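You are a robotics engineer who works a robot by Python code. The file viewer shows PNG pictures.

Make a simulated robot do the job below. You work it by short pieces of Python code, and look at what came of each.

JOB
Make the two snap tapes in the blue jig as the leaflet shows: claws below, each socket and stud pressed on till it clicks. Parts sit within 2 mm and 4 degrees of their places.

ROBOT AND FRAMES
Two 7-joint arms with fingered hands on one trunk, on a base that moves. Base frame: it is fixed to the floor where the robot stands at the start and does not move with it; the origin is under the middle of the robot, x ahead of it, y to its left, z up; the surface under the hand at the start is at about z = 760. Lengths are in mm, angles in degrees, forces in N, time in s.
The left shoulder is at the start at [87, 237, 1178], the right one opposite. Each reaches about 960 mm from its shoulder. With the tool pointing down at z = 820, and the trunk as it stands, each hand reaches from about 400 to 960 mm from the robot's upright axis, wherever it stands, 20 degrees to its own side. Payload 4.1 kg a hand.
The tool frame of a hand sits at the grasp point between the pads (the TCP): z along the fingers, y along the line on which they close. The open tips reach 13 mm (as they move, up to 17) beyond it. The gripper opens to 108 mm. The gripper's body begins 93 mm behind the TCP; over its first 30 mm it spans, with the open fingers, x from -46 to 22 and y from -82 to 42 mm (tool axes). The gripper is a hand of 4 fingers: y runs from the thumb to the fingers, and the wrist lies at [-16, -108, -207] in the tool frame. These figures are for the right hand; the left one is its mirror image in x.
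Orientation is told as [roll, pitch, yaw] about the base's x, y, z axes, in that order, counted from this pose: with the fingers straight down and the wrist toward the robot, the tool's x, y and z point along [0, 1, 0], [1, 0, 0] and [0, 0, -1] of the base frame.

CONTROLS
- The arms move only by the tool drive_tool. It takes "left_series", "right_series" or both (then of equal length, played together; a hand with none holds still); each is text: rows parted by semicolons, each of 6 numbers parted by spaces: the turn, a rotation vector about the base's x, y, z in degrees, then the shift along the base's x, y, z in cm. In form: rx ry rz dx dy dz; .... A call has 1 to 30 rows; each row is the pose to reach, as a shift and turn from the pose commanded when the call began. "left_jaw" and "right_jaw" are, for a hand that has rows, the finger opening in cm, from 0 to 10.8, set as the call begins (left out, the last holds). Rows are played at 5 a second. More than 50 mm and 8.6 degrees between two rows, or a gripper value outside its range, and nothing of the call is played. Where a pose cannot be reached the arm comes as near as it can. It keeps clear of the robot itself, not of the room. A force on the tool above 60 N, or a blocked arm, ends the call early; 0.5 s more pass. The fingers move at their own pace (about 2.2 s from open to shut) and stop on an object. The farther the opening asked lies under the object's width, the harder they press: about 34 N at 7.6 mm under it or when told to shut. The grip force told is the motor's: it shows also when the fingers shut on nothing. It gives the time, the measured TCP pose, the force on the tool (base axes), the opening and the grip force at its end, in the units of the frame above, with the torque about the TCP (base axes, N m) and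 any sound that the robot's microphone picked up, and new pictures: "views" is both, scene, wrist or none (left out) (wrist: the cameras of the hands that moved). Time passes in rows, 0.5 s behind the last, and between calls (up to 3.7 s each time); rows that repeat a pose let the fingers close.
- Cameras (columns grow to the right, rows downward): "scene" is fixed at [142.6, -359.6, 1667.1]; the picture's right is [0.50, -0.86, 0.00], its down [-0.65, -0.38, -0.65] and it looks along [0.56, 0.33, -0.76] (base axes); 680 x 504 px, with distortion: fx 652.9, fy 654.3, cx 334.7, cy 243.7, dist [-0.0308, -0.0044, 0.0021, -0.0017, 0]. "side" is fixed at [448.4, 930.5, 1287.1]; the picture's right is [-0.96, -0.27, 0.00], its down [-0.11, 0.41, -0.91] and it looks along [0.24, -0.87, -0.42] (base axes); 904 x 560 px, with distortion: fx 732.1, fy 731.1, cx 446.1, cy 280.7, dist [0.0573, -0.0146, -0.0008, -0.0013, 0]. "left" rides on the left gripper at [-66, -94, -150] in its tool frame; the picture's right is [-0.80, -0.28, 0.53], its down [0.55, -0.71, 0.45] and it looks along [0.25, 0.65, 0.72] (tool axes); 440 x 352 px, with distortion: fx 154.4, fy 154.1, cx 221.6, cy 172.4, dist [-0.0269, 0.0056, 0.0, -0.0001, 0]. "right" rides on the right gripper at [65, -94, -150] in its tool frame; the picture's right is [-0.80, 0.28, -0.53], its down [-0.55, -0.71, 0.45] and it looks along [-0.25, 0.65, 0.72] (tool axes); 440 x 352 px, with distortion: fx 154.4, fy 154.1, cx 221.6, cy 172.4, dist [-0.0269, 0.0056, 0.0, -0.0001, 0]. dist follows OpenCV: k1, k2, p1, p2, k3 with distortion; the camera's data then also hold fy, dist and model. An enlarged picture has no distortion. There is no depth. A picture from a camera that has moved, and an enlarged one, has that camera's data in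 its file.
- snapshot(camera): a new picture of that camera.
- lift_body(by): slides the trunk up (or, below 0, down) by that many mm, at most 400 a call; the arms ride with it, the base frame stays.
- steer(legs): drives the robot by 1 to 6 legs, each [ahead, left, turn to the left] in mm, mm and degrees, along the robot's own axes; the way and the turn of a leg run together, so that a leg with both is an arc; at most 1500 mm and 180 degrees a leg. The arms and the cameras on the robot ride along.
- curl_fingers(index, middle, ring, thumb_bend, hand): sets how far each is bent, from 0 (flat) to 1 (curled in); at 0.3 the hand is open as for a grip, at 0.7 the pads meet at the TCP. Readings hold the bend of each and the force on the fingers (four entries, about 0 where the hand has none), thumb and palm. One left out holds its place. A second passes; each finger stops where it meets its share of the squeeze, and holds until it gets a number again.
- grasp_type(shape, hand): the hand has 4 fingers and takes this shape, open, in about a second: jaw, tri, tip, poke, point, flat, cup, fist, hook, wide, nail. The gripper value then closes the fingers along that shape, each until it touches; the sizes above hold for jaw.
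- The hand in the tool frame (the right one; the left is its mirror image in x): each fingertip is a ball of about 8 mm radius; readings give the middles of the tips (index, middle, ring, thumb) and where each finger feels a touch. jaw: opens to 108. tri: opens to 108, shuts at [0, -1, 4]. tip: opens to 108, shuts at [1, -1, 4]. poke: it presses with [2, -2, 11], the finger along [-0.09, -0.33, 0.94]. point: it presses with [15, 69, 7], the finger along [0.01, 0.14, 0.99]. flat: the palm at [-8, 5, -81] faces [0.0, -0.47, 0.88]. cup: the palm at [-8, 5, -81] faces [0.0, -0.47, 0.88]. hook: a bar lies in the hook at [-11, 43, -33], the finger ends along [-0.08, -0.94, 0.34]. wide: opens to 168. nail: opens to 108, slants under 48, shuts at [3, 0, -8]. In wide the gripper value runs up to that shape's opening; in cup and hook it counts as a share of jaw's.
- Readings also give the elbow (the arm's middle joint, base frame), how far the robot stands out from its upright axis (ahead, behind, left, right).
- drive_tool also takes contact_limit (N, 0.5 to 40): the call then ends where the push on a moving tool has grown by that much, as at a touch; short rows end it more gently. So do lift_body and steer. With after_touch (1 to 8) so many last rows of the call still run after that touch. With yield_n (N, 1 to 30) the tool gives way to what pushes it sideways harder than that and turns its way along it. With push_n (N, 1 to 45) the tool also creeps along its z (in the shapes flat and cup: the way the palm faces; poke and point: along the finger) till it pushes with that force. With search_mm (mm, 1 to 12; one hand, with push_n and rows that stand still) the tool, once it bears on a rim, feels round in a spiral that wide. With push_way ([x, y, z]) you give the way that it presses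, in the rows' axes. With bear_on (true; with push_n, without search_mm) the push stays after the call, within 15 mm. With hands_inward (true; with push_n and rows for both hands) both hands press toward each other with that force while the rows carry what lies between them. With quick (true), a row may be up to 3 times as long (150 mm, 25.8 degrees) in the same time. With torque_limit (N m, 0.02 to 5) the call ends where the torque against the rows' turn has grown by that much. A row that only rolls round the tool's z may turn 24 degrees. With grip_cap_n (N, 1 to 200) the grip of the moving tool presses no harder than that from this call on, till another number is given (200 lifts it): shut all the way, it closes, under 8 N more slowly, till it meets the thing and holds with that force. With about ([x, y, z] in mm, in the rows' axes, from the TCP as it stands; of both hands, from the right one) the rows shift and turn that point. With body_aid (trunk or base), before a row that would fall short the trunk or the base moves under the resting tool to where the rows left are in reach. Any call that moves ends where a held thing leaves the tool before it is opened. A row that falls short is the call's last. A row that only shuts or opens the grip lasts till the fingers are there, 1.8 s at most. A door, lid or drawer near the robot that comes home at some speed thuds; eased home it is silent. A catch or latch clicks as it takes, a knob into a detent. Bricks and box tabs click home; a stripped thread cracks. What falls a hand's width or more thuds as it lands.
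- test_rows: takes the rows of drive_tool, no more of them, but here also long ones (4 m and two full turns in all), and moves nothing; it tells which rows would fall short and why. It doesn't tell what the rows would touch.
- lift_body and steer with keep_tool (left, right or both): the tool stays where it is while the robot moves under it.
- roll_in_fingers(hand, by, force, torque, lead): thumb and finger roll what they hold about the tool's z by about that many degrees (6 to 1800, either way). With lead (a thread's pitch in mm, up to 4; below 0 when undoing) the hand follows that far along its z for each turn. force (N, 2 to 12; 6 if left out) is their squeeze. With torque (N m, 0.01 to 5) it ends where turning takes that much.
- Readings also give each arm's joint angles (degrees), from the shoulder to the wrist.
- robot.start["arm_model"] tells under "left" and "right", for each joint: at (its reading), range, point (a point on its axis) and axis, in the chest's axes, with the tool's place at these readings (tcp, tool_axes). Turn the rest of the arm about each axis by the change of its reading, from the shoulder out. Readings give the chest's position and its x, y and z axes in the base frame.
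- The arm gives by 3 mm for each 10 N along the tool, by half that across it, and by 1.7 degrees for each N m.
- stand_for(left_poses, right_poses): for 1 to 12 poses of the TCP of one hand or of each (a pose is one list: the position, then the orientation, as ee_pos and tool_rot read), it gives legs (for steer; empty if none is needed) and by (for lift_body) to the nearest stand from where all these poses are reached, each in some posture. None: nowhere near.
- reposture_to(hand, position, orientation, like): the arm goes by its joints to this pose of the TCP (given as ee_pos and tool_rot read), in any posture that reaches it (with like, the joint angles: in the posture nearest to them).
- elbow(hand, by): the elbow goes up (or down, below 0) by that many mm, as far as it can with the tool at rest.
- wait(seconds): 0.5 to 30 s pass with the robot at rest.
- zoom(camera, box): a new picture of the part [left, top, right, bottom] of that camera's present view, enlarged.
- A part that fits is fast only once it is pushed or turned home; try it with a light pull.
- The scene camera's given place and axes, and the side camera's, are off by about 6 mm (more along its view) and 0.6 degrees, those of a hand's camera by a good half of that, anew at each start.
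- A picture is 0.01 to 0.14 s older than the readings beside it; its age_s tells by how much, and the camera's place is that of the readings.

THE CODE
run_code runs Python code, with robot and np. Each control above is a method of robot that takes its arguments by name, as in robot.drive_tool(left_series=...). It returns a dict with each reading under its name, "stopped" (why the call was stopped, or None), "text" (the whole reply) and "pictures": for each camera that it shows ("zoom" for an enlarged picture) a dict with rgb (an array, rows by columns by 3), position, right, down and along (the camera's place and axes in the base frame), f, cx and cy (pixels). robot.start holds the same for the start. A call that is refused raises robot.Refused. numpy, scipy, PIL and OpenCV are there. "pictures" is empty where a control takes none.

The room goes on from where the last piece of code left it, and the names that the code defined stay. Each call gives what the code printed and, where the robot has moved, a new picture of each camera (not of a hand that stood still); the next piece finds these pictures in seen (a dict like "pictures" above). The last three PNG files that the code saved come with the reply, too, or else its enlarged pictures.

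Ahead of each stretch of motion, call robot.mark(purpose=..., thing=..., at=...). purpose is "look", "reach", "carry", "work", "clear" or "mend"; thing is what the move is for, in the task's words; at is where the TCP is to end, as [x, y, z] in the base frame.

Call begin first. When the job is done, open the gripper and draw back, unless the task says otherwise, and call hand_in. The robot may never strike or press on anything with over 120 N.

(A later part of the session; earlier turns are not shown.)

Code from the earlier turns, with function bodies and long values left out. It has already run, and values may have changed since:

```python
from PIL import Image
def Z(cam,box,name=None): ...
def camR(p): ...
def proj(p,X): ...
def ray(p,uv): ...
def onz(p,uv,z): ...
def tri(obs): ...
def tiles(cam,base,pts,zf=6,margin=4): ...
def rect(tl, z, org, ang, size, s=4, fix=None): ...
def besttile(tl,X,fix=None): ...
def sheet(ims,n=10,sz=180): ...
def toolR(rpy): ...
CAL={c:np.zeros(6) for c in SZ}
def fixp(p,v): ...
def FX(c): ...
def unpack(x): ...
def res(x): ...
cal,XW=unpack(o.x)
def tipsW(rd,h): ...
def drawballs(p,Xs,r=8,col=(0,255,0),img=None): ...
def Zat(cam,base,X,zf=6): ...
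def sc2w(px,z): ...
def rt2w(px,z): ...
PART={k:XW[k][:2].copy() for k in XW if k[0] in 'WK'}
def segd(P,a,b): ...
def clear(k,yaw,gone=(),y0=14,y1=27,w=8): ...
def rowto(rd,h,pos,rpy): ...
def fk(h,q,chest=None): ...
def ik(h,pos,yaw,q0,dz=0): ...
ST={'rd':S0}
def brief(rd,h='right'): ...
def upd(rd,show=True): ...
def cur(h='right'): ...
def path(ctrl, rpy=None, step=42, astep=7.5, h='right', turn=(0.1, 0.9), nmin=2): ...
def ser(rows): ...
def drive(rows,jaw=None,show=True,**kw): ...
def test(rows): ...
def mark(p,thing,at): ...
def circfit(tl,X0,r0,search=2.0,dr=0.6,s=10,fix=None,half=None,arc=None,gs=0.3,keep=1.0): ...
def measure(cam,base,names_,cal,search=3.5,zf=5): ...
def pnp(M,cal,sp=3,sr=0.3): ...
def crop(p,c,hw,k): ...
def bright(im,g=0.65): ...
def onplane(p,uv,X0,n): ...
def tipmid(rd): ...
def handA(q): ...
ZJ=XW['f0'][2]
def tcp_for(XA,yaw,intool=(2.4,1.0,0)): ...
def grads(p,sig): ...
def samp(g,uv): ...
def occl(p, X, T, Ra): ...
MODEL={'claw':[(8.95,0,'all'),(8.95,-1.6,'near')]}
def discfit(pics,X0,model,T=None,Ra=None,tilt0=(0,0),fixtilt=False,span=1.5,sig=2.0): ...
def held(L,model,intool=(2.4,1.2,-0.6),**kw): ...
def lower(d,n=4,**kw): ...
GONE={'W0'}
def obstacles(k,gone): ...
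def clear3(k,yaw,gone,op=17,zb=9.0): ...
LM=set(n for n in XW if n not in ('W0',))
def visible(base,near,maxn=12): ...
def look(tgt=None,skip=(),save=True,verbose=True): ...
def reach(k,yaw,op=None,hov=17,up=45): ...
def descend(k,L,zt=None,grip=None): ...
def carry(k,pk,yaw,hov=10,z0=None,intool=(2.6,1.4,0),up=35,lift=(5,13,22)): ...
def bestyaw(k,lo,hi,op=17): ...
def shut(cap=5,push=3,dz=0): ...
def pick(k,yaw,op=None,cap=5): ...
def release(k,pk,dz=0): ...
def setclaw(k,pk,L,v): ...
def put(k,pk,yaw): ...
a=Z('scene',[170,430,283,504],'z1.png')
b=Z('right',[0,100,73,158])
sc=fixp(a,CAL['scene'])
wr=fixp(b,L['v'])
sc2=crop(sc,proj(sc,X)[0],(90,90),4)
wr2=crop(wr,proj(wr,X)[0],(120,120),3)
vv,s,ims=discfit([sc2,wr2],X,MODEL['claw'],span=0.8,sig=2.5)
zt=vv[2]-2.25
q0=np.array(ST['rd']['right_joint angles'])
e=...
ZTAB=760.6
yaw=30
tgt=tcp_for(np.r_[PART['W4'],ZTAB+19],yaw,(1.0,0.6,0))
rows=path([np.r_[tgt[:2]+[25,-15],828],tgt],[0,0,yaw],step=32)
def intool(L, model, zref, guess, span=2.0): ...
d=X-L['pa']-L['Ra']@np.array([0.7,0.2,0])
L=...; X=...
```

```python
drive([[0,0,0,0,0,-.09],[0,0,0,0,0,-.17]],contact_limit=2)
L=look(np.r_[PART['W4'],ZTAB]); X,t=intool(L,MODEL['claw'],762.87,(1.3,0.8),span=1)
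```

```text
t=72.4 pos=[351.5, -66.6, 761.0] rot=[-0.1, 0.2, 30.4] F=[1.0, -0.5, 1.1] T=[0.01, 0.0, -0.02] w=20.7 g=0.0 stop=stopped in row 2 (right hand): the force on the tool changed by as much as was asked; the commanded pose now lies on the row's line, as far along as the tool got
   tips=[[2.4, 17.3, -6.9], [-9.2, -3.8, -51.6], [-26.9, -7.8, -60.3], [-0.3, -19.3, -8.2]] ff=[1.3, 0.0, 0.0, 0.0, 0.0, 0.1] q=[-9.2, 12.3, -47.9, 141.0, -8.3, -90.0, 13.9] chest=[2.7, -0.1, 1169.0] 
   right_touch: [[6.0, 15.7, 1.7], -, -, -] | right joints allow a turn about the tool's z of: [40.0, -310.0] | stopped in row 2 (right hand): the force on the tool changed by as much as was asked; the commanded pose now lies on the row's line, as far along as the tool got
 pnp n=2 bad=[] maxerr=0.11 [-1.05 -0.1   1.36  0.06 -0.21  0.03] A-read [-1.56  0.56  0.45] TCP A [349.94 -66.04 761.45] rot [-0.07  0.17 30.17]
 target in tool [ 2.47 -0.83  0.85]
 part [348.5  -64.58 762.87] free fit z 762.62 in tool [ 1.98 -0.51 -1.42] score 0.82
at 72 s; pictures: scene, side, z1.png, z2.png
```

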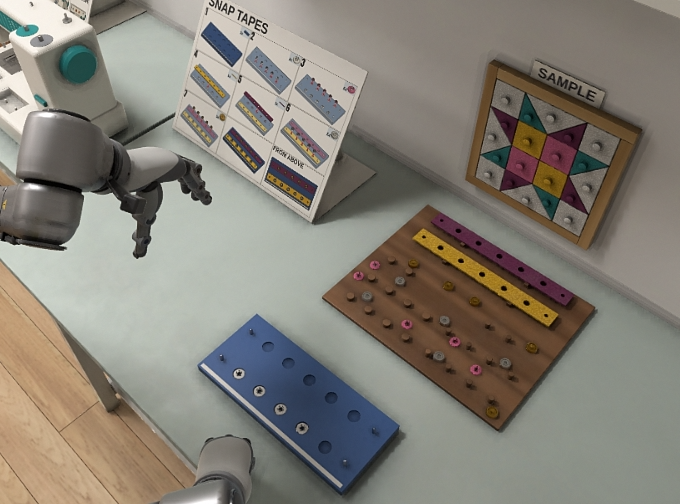

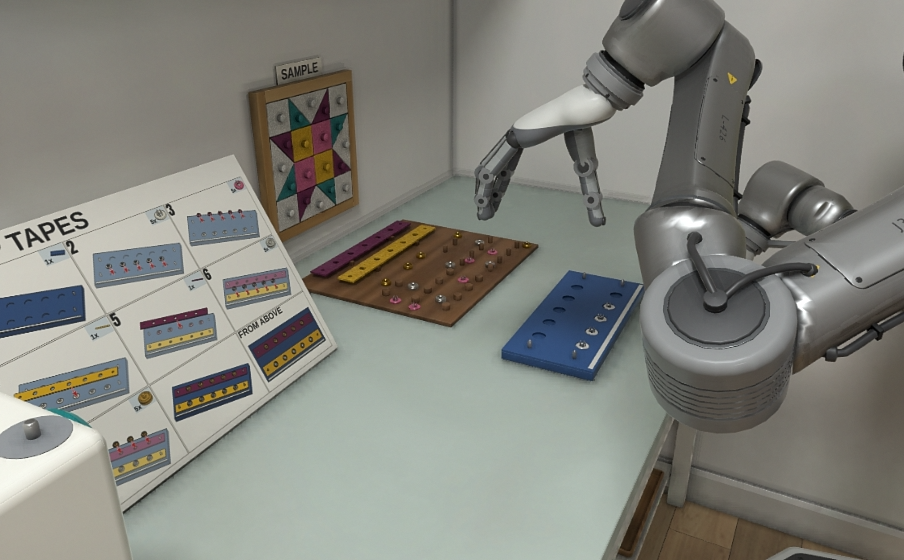

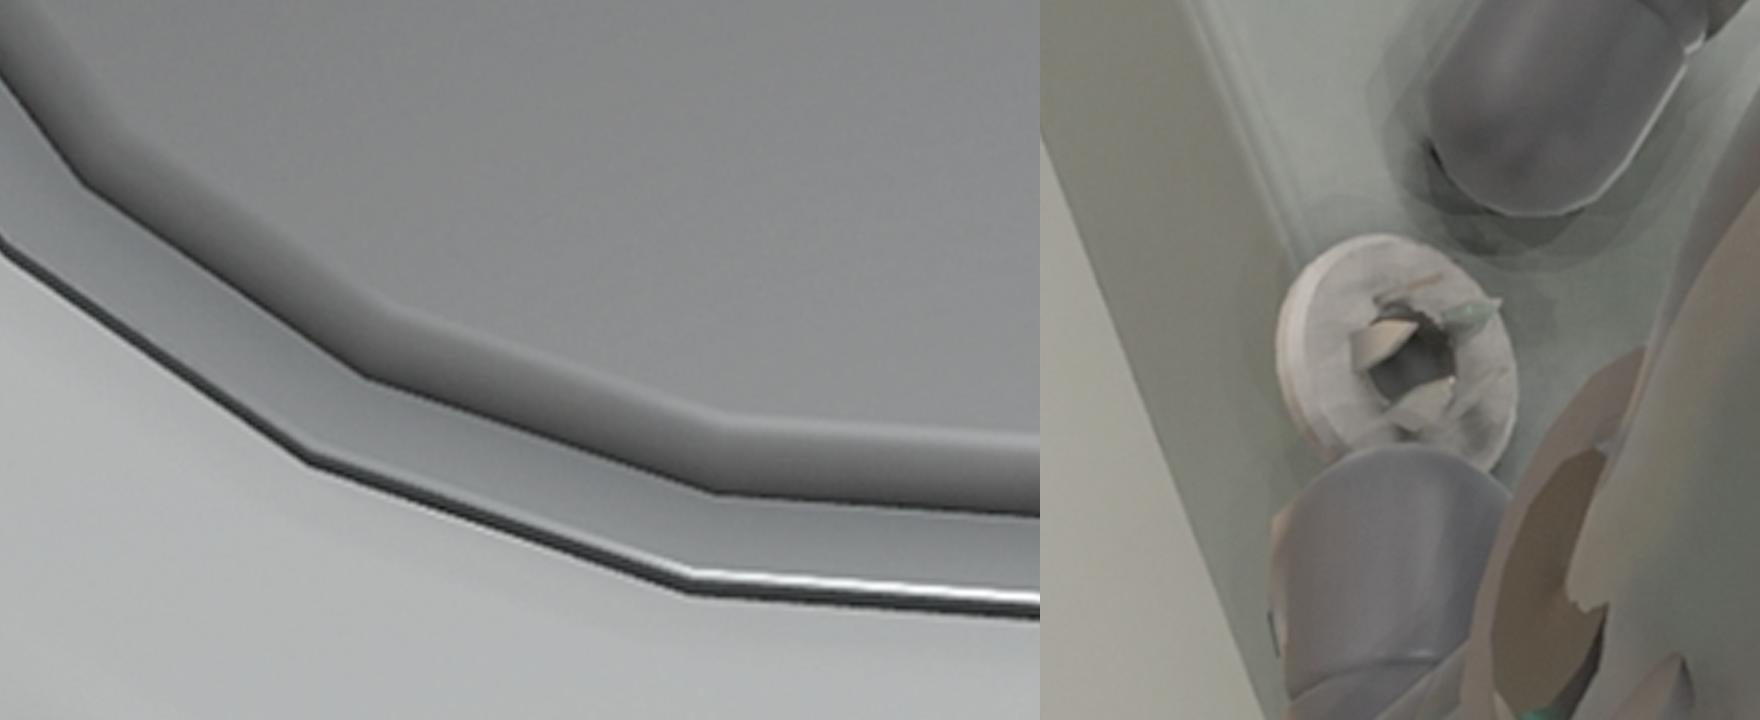

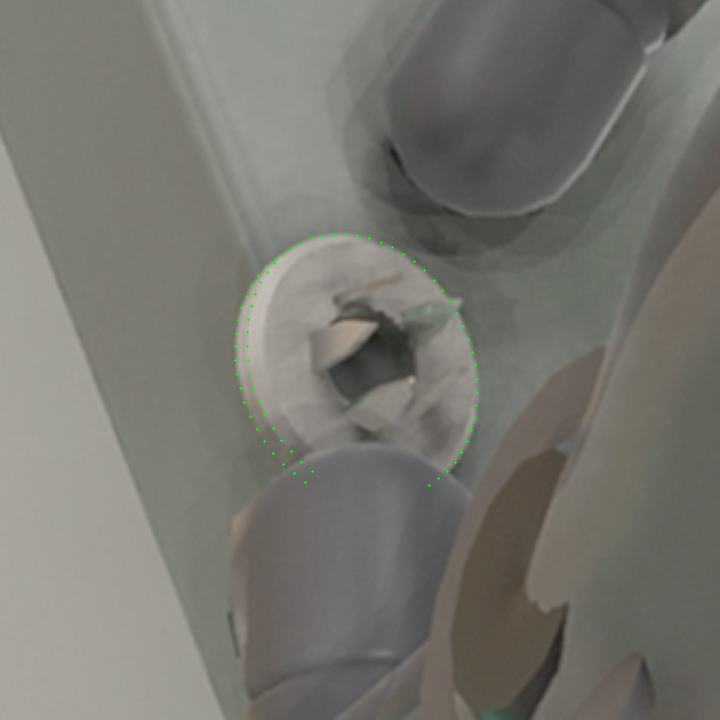

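```python
Ra=L['Ra']; s_=np.array([2,4,5.5,7,8.5,10,12,14,16,17.]); x_=np.array([.4,.7,.7,.7,.7,.7,.7,.7,.7,.7])
rows=np.c_[np.zeros((10,3)),(np.outer(s_,Ra[:,1])+np.outer(x_,Ra[:,0]))/10]; rows[:,5]=-0.02
mark('mend','white claw',cur()[0]+rows[-1,3:]*10)
drive(rows,push_n=2)
LM.discard('W4'); L=look(); X,t=intool(L,MODEL['claw'],L['pa'][2]-0.9+2.25,(1.0,-5),span=2.5)
```

```text
t=74.7 pos=[365.4, -57.6, 761.8] rot=[-0.1, 0.2, 30.4] F=[-1.1, -1.1, 3.8] T=[0.05, -0.04, -0.03] w=20.8 g=0.1 stop=None
   tips=[[1.5, 18.1, -7.6], [-9.2, -3.8, -51.6], [-26.9, -7.8, -60.3], [-0.3, -19.3, -8.2]] ff=[3.5, 0.1, 0.1, 0.0, 0.1, 0.0] q=[-7.0, 10.9, -47.4, 138.8, -7.7, -90.5, 14.2] chest=[2.6, -0.1, 1169.1] 
   right_touch: [[5.7, 14.9, 1.2], -, -, -] | right joints allow a turn about the tool's z of: [40.0, -320.0]
 pnp n=1 bad=[] maxerr=0.01 [-0.81 -1.52  0.01  0.06 -0.18  0.1 ] A-read [-3.52  0.61 -0.06] TCP A [361.88 -56.99 761.74] rot [-0.06  0.19 30.09]
 part [357.26 -57.56 763.09] free fit z 763.64 in tool [ 1.83 -4.29 -1.34] score 0.73
at 75 s; pictures: scene, right, side, z1.png, z2.png
```

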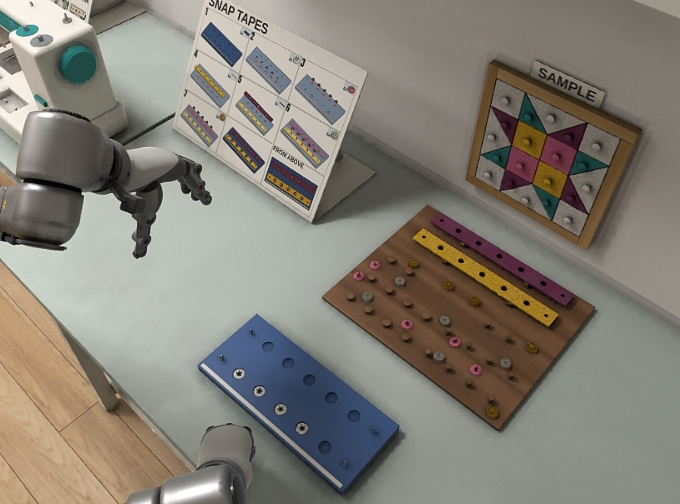

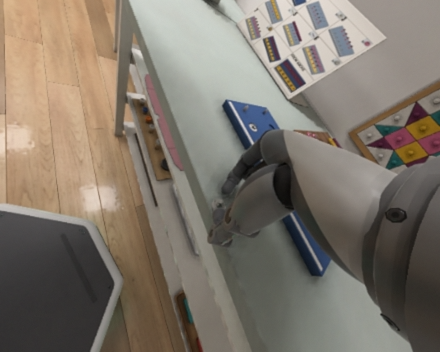

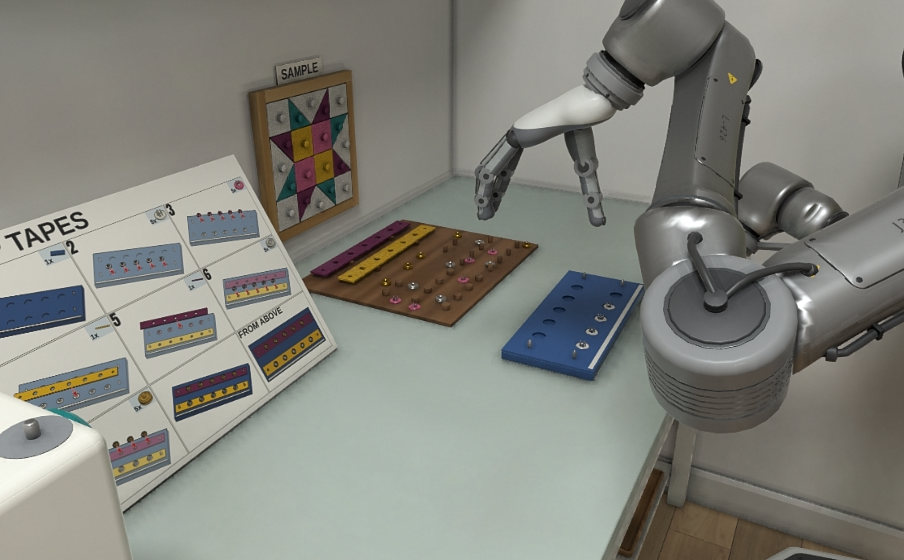

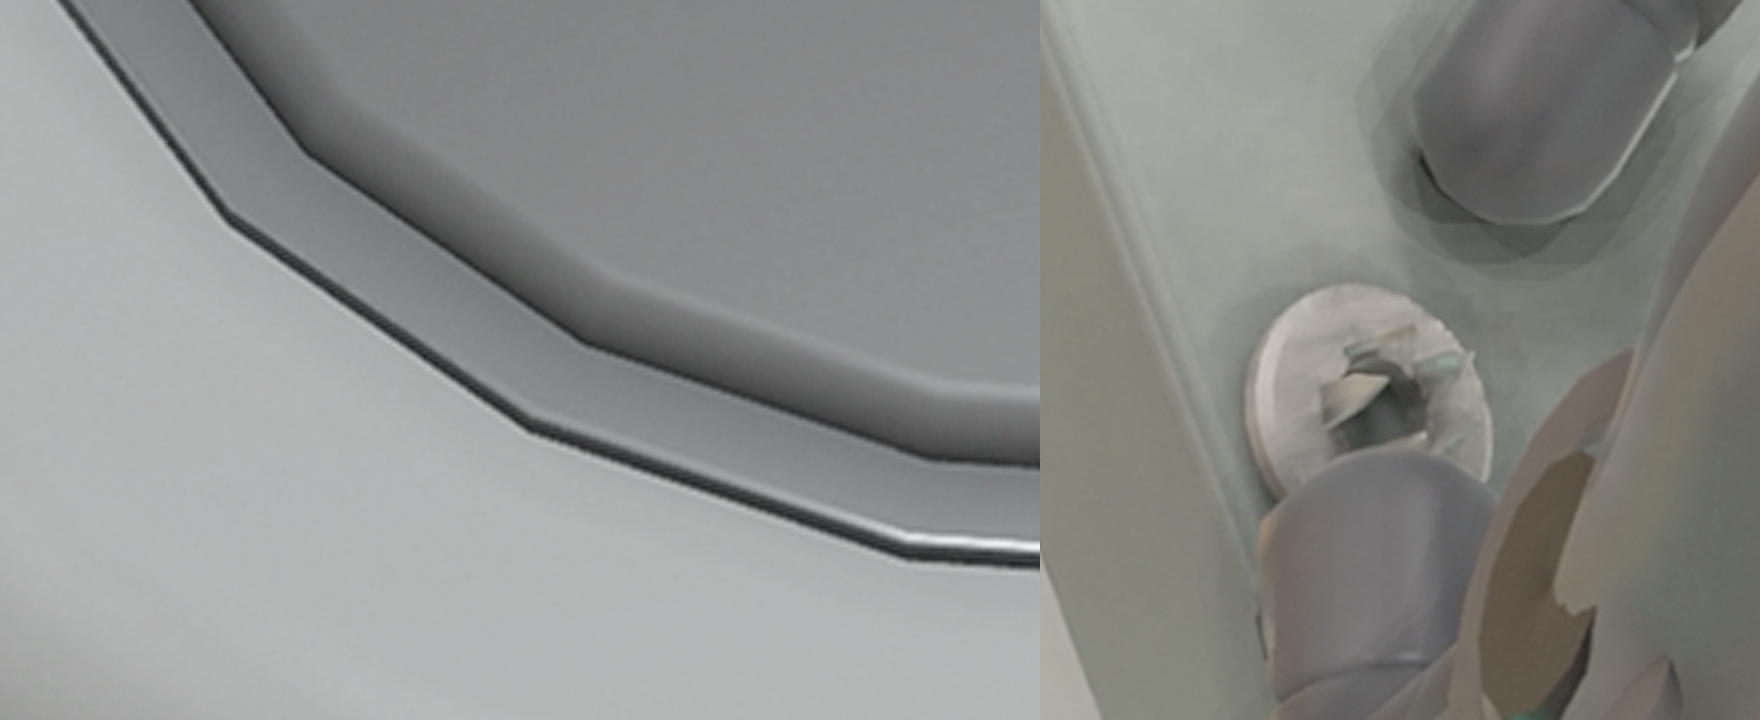

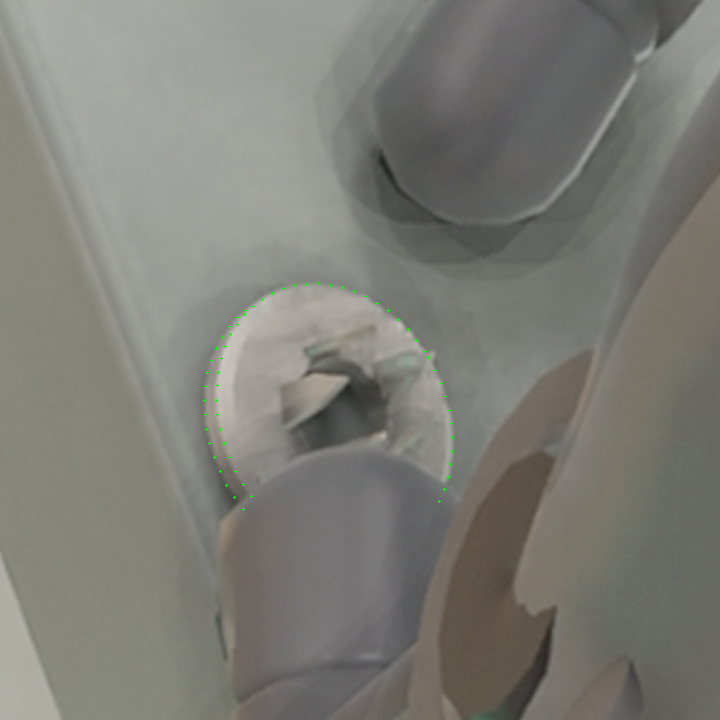

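```python
d=L['Ra']@np.array([0.6,-2.0,0]); rows=np.zeros((6,6)); rows[:,3:5]=d[:2]/10
drive(rows,jaw=0,grip_cap_n=5,push_n=3)
L=look(); X,t=intool(L,MODEL['claw'],L['pa'][2]-0.9+2.25,(1.6,0.8),span=2)
v,s,ims=discfit([L['wa2']],X,MODEL['claw'],L['T'],L['Ra'],span=0.3); print(v,s); Image.fromarray(ims[0]).save('z3.png')
```

```text
t=76.4 pos=[363.4, -57.5, 761.4] rot=[-0.1, 0.2, 30.4] F=[-0.3, 0.5, 2.5] T=[0.03, 0.04, 0.01] w=10.9 g=4.7 stop=None
   tips=[[3.3, 13.8, -7.8], [-9.1, -4.1, -60.0], [-27.3, -6.4, -68.7], [1.7, -14.2, -9.0]] ff=[5.1, 0.0, 0.0, 0.1, 4.5, 0.0] q=[-7.2, 11.0, -47.6, 139.1, -7.9, -90.5, 14.1] chest=[2.6, 0.0, 1169.1] 
   left_mean force: [-0.2, -0.08, 0.18] | right_mean force: [0.24, 0.27, 2.5] | right_touch: [[1.9, 9.7, -0.9], -, -, [1.6, -8.7, -0.2]] | right joints allow a turn about the tool's z of: [40.0, -320.0]
 pnp n=1 bad=[] maxerr=0.0 [-1.97 -1.32  0.23  0.05 -0.21  0.1 ] A-read [-3.41  0.33  0.59] TCP A [359.99 -57.17 761.99] rot [-0.06  0.24 30.04]
 part [359.43 -55.4  763.34] free fit z 763.98 in tool [ 1.82  0.4  -1.35] score 0.63
[361.4  -55.37 760.78  -1.79  -1.72] 0.6405186532097917
at 76 s; pictures: scene, right, side, z1.png, z2.png, z3.png
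```

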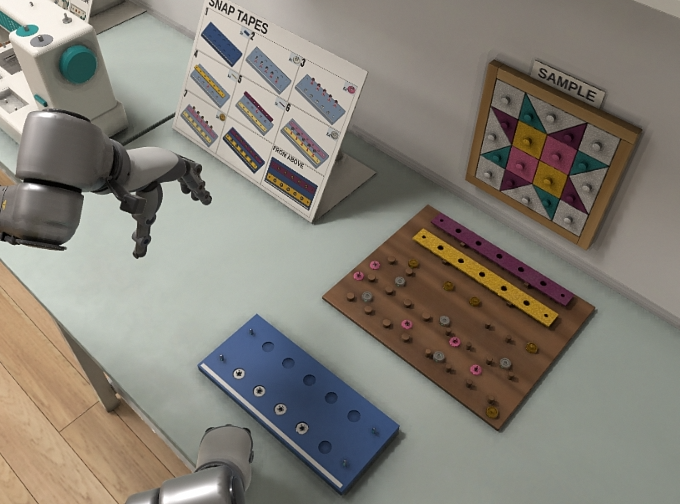

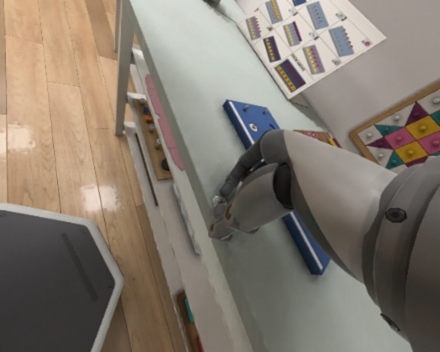

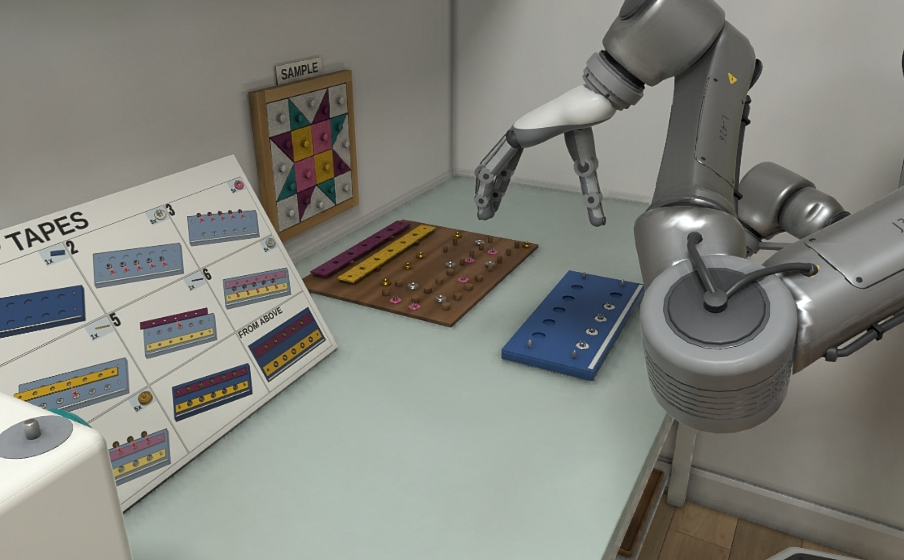

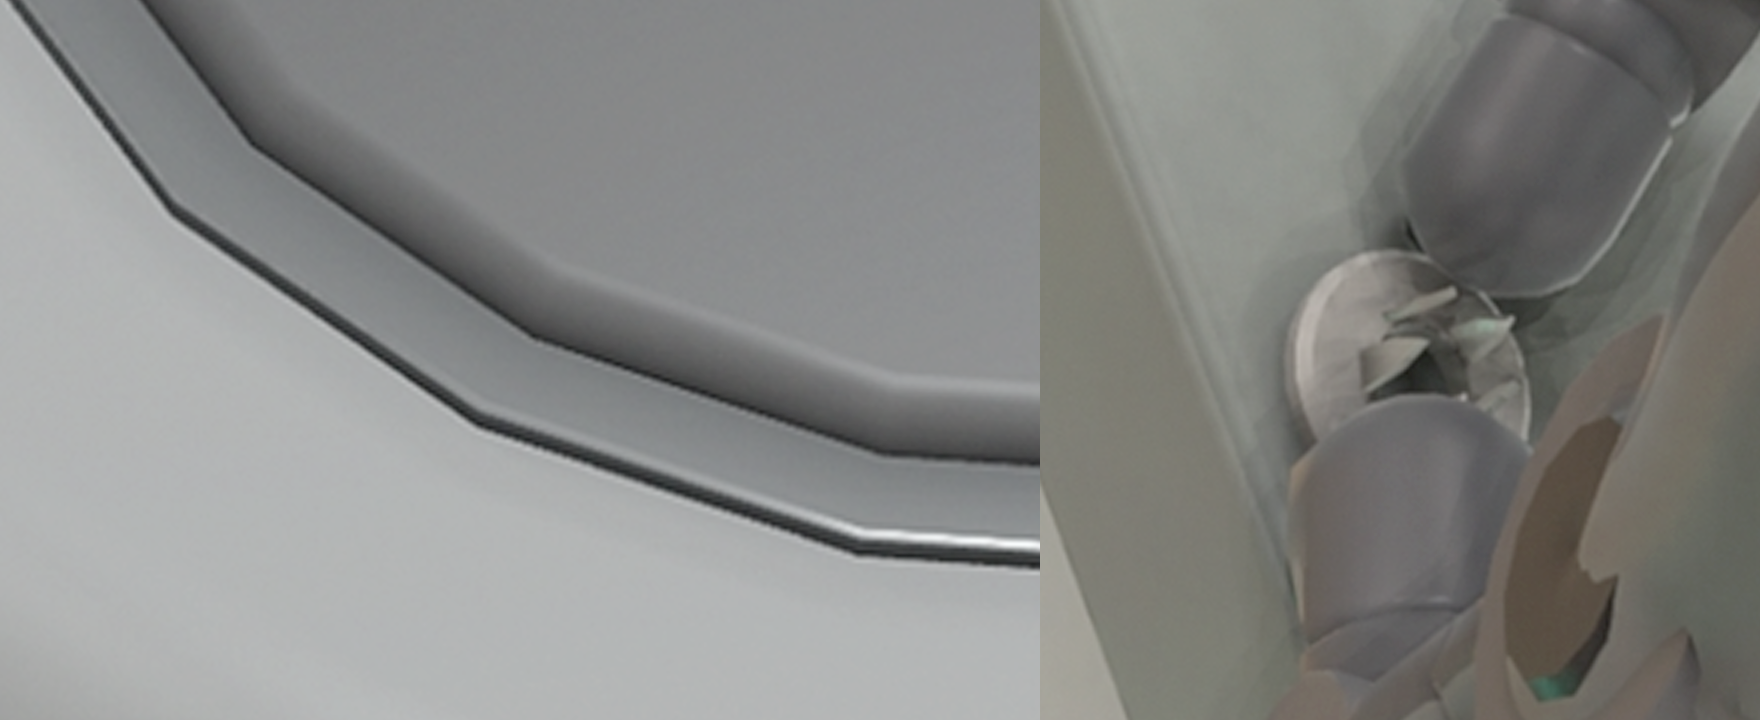

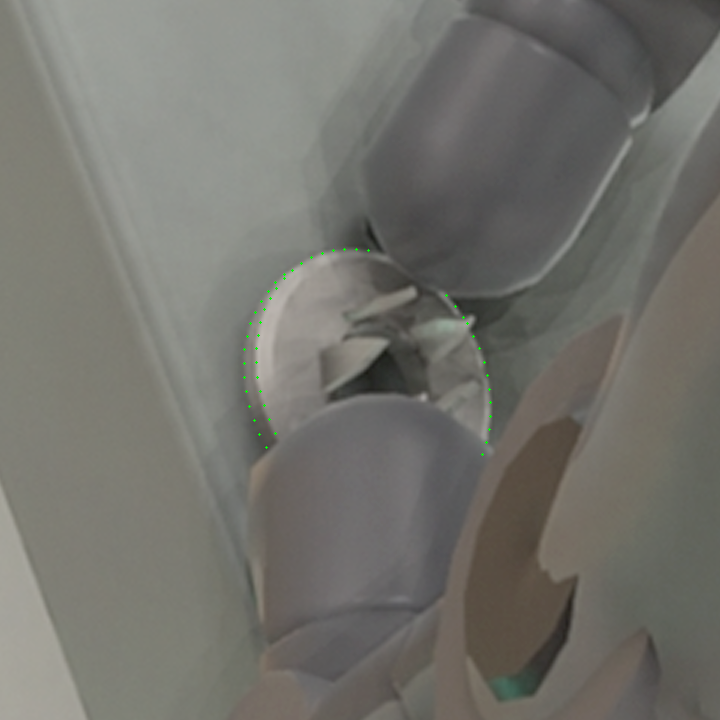

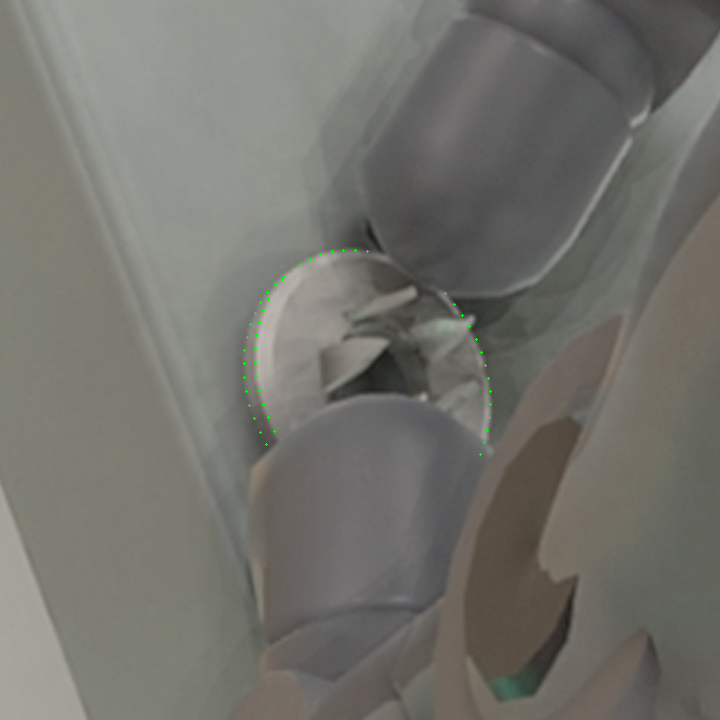

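```python
yaw=42; tgt=tcp_for(np.r_[XW['f4'][:2],ZJ+10],yaw,(2,1,0)); p0,_=cur()
mark('mend','white claw',tgt-[0,0,9])
pre=np.array([[0,0,0,0,0,.4],[0,0,0,.4,-.2,.9]]); h=pre[-1,3:]*10
rows=path([p0+[30,-20,22],tgt-h+[-8,6,26],tgt-h],[0,0,yaw],step=26,turn=(0.1,0.85)); rows[:,3:]+=pre[-1,3:]
rows=np.vstack([pre,rows]); print(np.round(p0+rows[:,3:]*10))
if test(rows):
    drive(rows); GONE.add('W4'); L=look(XW['f4'],skip=['f4']); v=held(L,MODEL['claw'],(2,1,-.5)); print(v[:3]-XW['f4'])
```

```text
[[ 363.  -58.  765.]
 [ 367.  -60.  770.]
 [ 374.  -64.  775.]
 [ 385.  -72.  782.]
 [ 398.  -84.  790.]
 [ 414.  -99.  797.]
 [ 430. -116.  803.]
 [ 445. -133.  806.]
 [ 458. -147.  803.]
 [ 467. -156.  795.]
 [ 471. -159.  787.]]
test: every row is in reach
t=79.8 pos=[469.2, -158.4, 785.5] rot=[0.2, 0.0, 41.6] F=[-0.8, 0.3, -0.4] T=[-0.01, 0.01, -0.03] w=9.2 g=3.2 stop=None
   tips=[[1.9, 12.0, -6.8], [-8.9, -4.1, -57.7], [-27.0, -6.9, -65.6], [1.0, -13.3, -9.0]] ff=[2.2, 0.0, 0.0, 0.0, 2.2, 0.0] q=[5.8, 23.9, -23.7, 135.1, 28.8, -89.1, 2.4] chest=[3.2, 0.1, 1169.3] 
   right_touch: [[2.7, 9.2, 0.4], -, -, [1.6, -7.8, -0.9]] | right joints allow a turn about the tool's z of: [90.0, -270.0]
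 pnp n=7 bad=[] maxerr=0.16 [-1.7  -1.22  3.07  0.09 -0.16  0.1 ] A-read [-0.88  1.05  0.27] TCP A [ 468.32 -157.35  785.77] rot [ 0.11  0.06 41.43]
 target in tool [1.46 0.99 7.67]
part [ 465.81 -154.25  786.89   -5.1     2.66] score 2.01 in tool [ 3.99  0.17 -1.11]
[-2.27  1.34  8.78]
at 80 s; pictures: scene, right, side, z1.png
```

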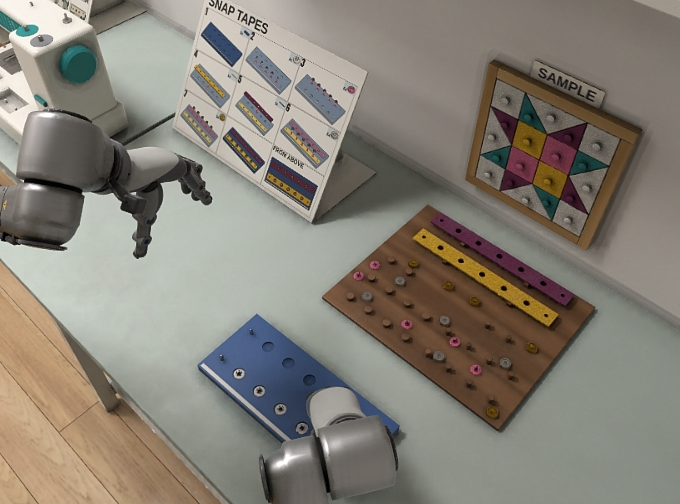

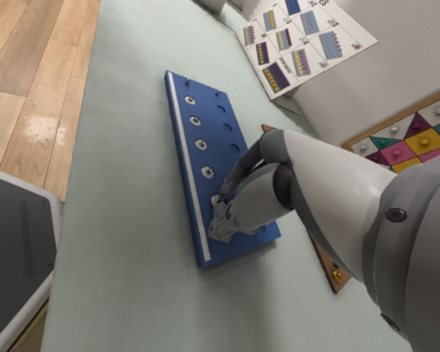

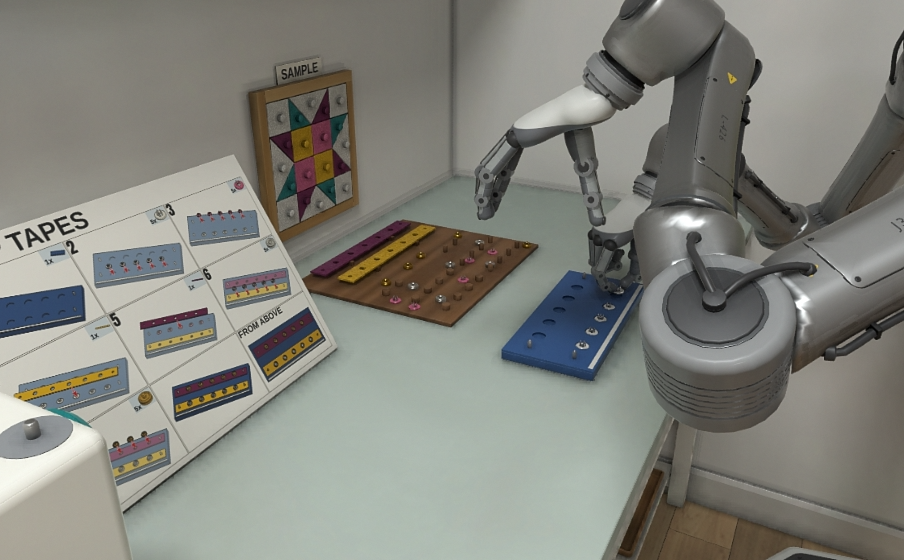

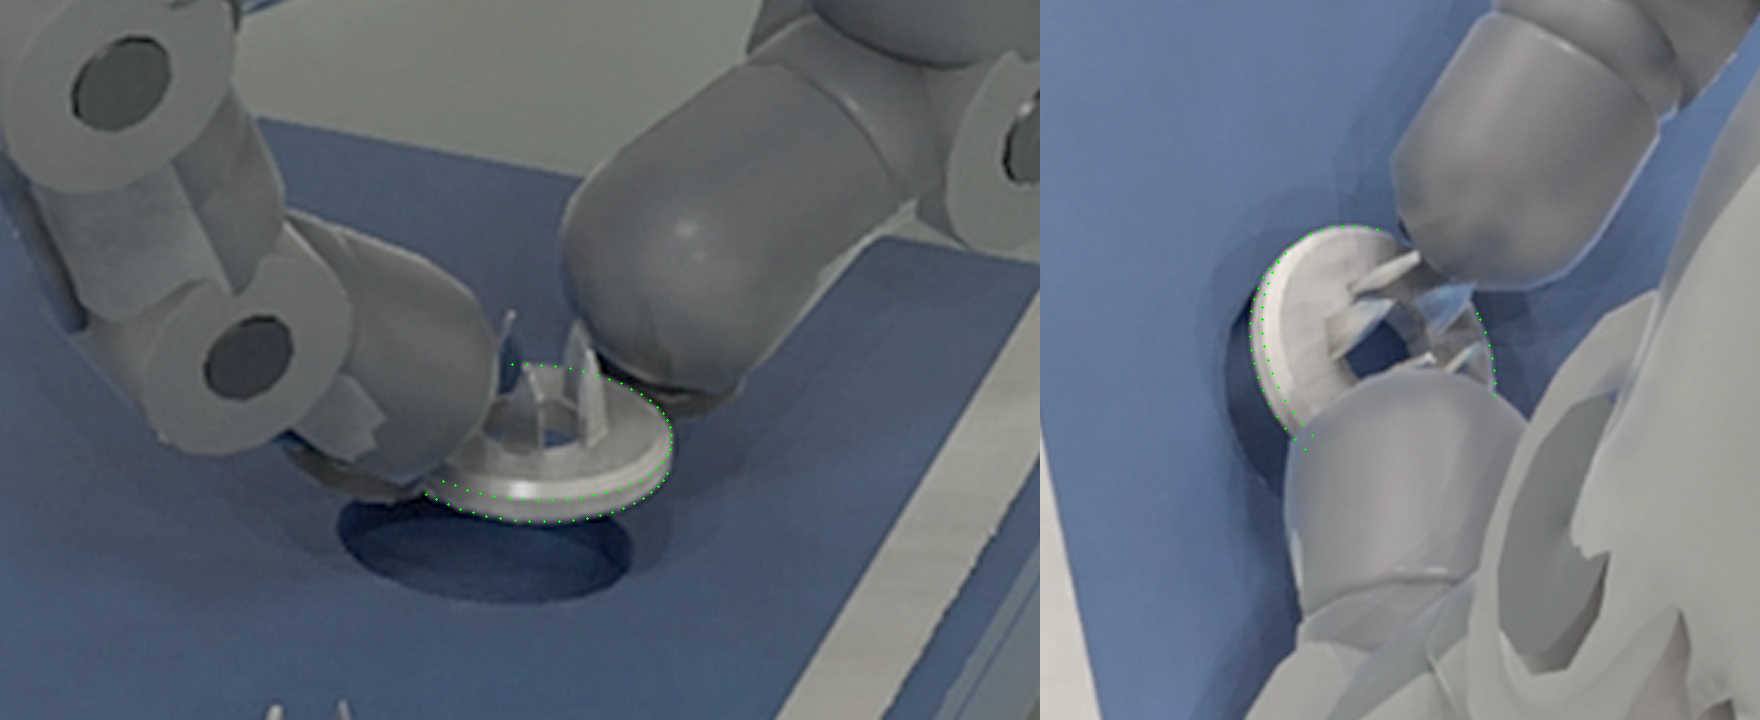

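```python
it=L['Ra'].T@(v[:3]-L['pa'])
d=XW['f4']-v[:3]+[0.3,0.3,0]-0.4*L['Ra'][:,0]; d[2]=(ZJ+0.4)-L['pa'][2]; print(d)
lower(d,n=3)
L=look(XW['f4'],skip=['f4']); v=held(L,MODEL['claw'],it,tilt0=v[3:],span=0.9); e=v[:3]-XW['f4']; print(' off',e)
if np.hypot(e[0],e[1])<0.7 and e[2]<2.6:
    Image.open('z1.png').save('z0.png'); L,ok=release('W4','f4',min(0,ZJ+1.0-L['pa'][2])); print(ok)
```

```text
[ 2.83 -1.34 -7.26]
t=80.8 pos=[472.9, -159.2, 779.1] rot=[0.2, 0.0, 41.6] F=[0.3, -0.8, -0.8] T=[-0.04, 0.03, 0.0] w=9.5 g=3.3 stop=None
   tips=[[1.9, 12.0, -6.8], [-8.9, -4.1, -57.7], [-27.0, -6.9, -65.6], [1.0, -14.1, -9.4]] ff=[1.9, 0.0, 0.0, 0.0, 1.9, 0.0] q=[5.5, 24.0, -23.7, 133.9, 28.9, -87.8, 1.6] chest=[3.2, 0.1, 1169.3] 
   right_touch: [[2.7, 9.3, 0.8], -, -, [2.7, -7.8, -1.7]] | right joints allow a turn about the tool's z of: [80.0, -270.0]
 pnp n=7 bad=[] maxerr=0.11 [-1.39 -1.45  2.93  0.21 -0.13  0.01] A-read [-1.34  0.59 -0.83] TCP A [ 471.56 -158.61  778.27] rot [ 0.21 -0.04 41.55]
 target in tool [ 4.57 -0.61  0.18]
part [ 468.55 -155.58  779.97   -4.66    2.2 ] score 2.08 in tool [ 4.27 -0.25 -1.68]
 off [0.47 0.01 1.87]
t=81.8 pos=[472.8, -159.2, 779.2] rot=[0.2, 0.0, 41.6] F=[0.0, -0.4, 0.1] T=[-0.01, -0.03, 0.0] w=16.7 g=0.0 stop=None
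   tips=[[1.8, 16.7, -6.3], [-9.0, -4.8, -52.6], [-27.0, -8.2, -62.1], [0.9, -17.1, -8.3]] ff=[0.1, 0.1, 0.0, 0.0, 0.0, 0.0] q=[5.5, 24.1, -23.7, 133.9, 28.9, -87.8, 1.6] chest=[3.1, 0.1, 1169.3] 
   left_mean force: [-0.04, -0.15, -0.13] | right_mean force: [-0.08, -0.17, -0.12] | right joints allow a turn about the tool's z of: [80.0, -270.0]
 pnp n=7 bad=[] maxerr=0.13 [-1.49 -1.93  2.35  0.08 -0.1   0.02] A-read [-1.76  0.48 -0.32] TCP A [ 471.04 -158.72  778.88] rot [ 0.16  0.05 41.46]
 target in tool [ 4.3  -0.15  0.78]
part [ 468.   -155.59  777.52    0.26   -0.11] score 1.65 in tool [ 4.36 -0.21  1.37]
 seated [-0.08  0.   -0.59] [ 0.26 -0.11]
True
at 82 s; pictures: scene, right, side, z0.png, z1.png
```

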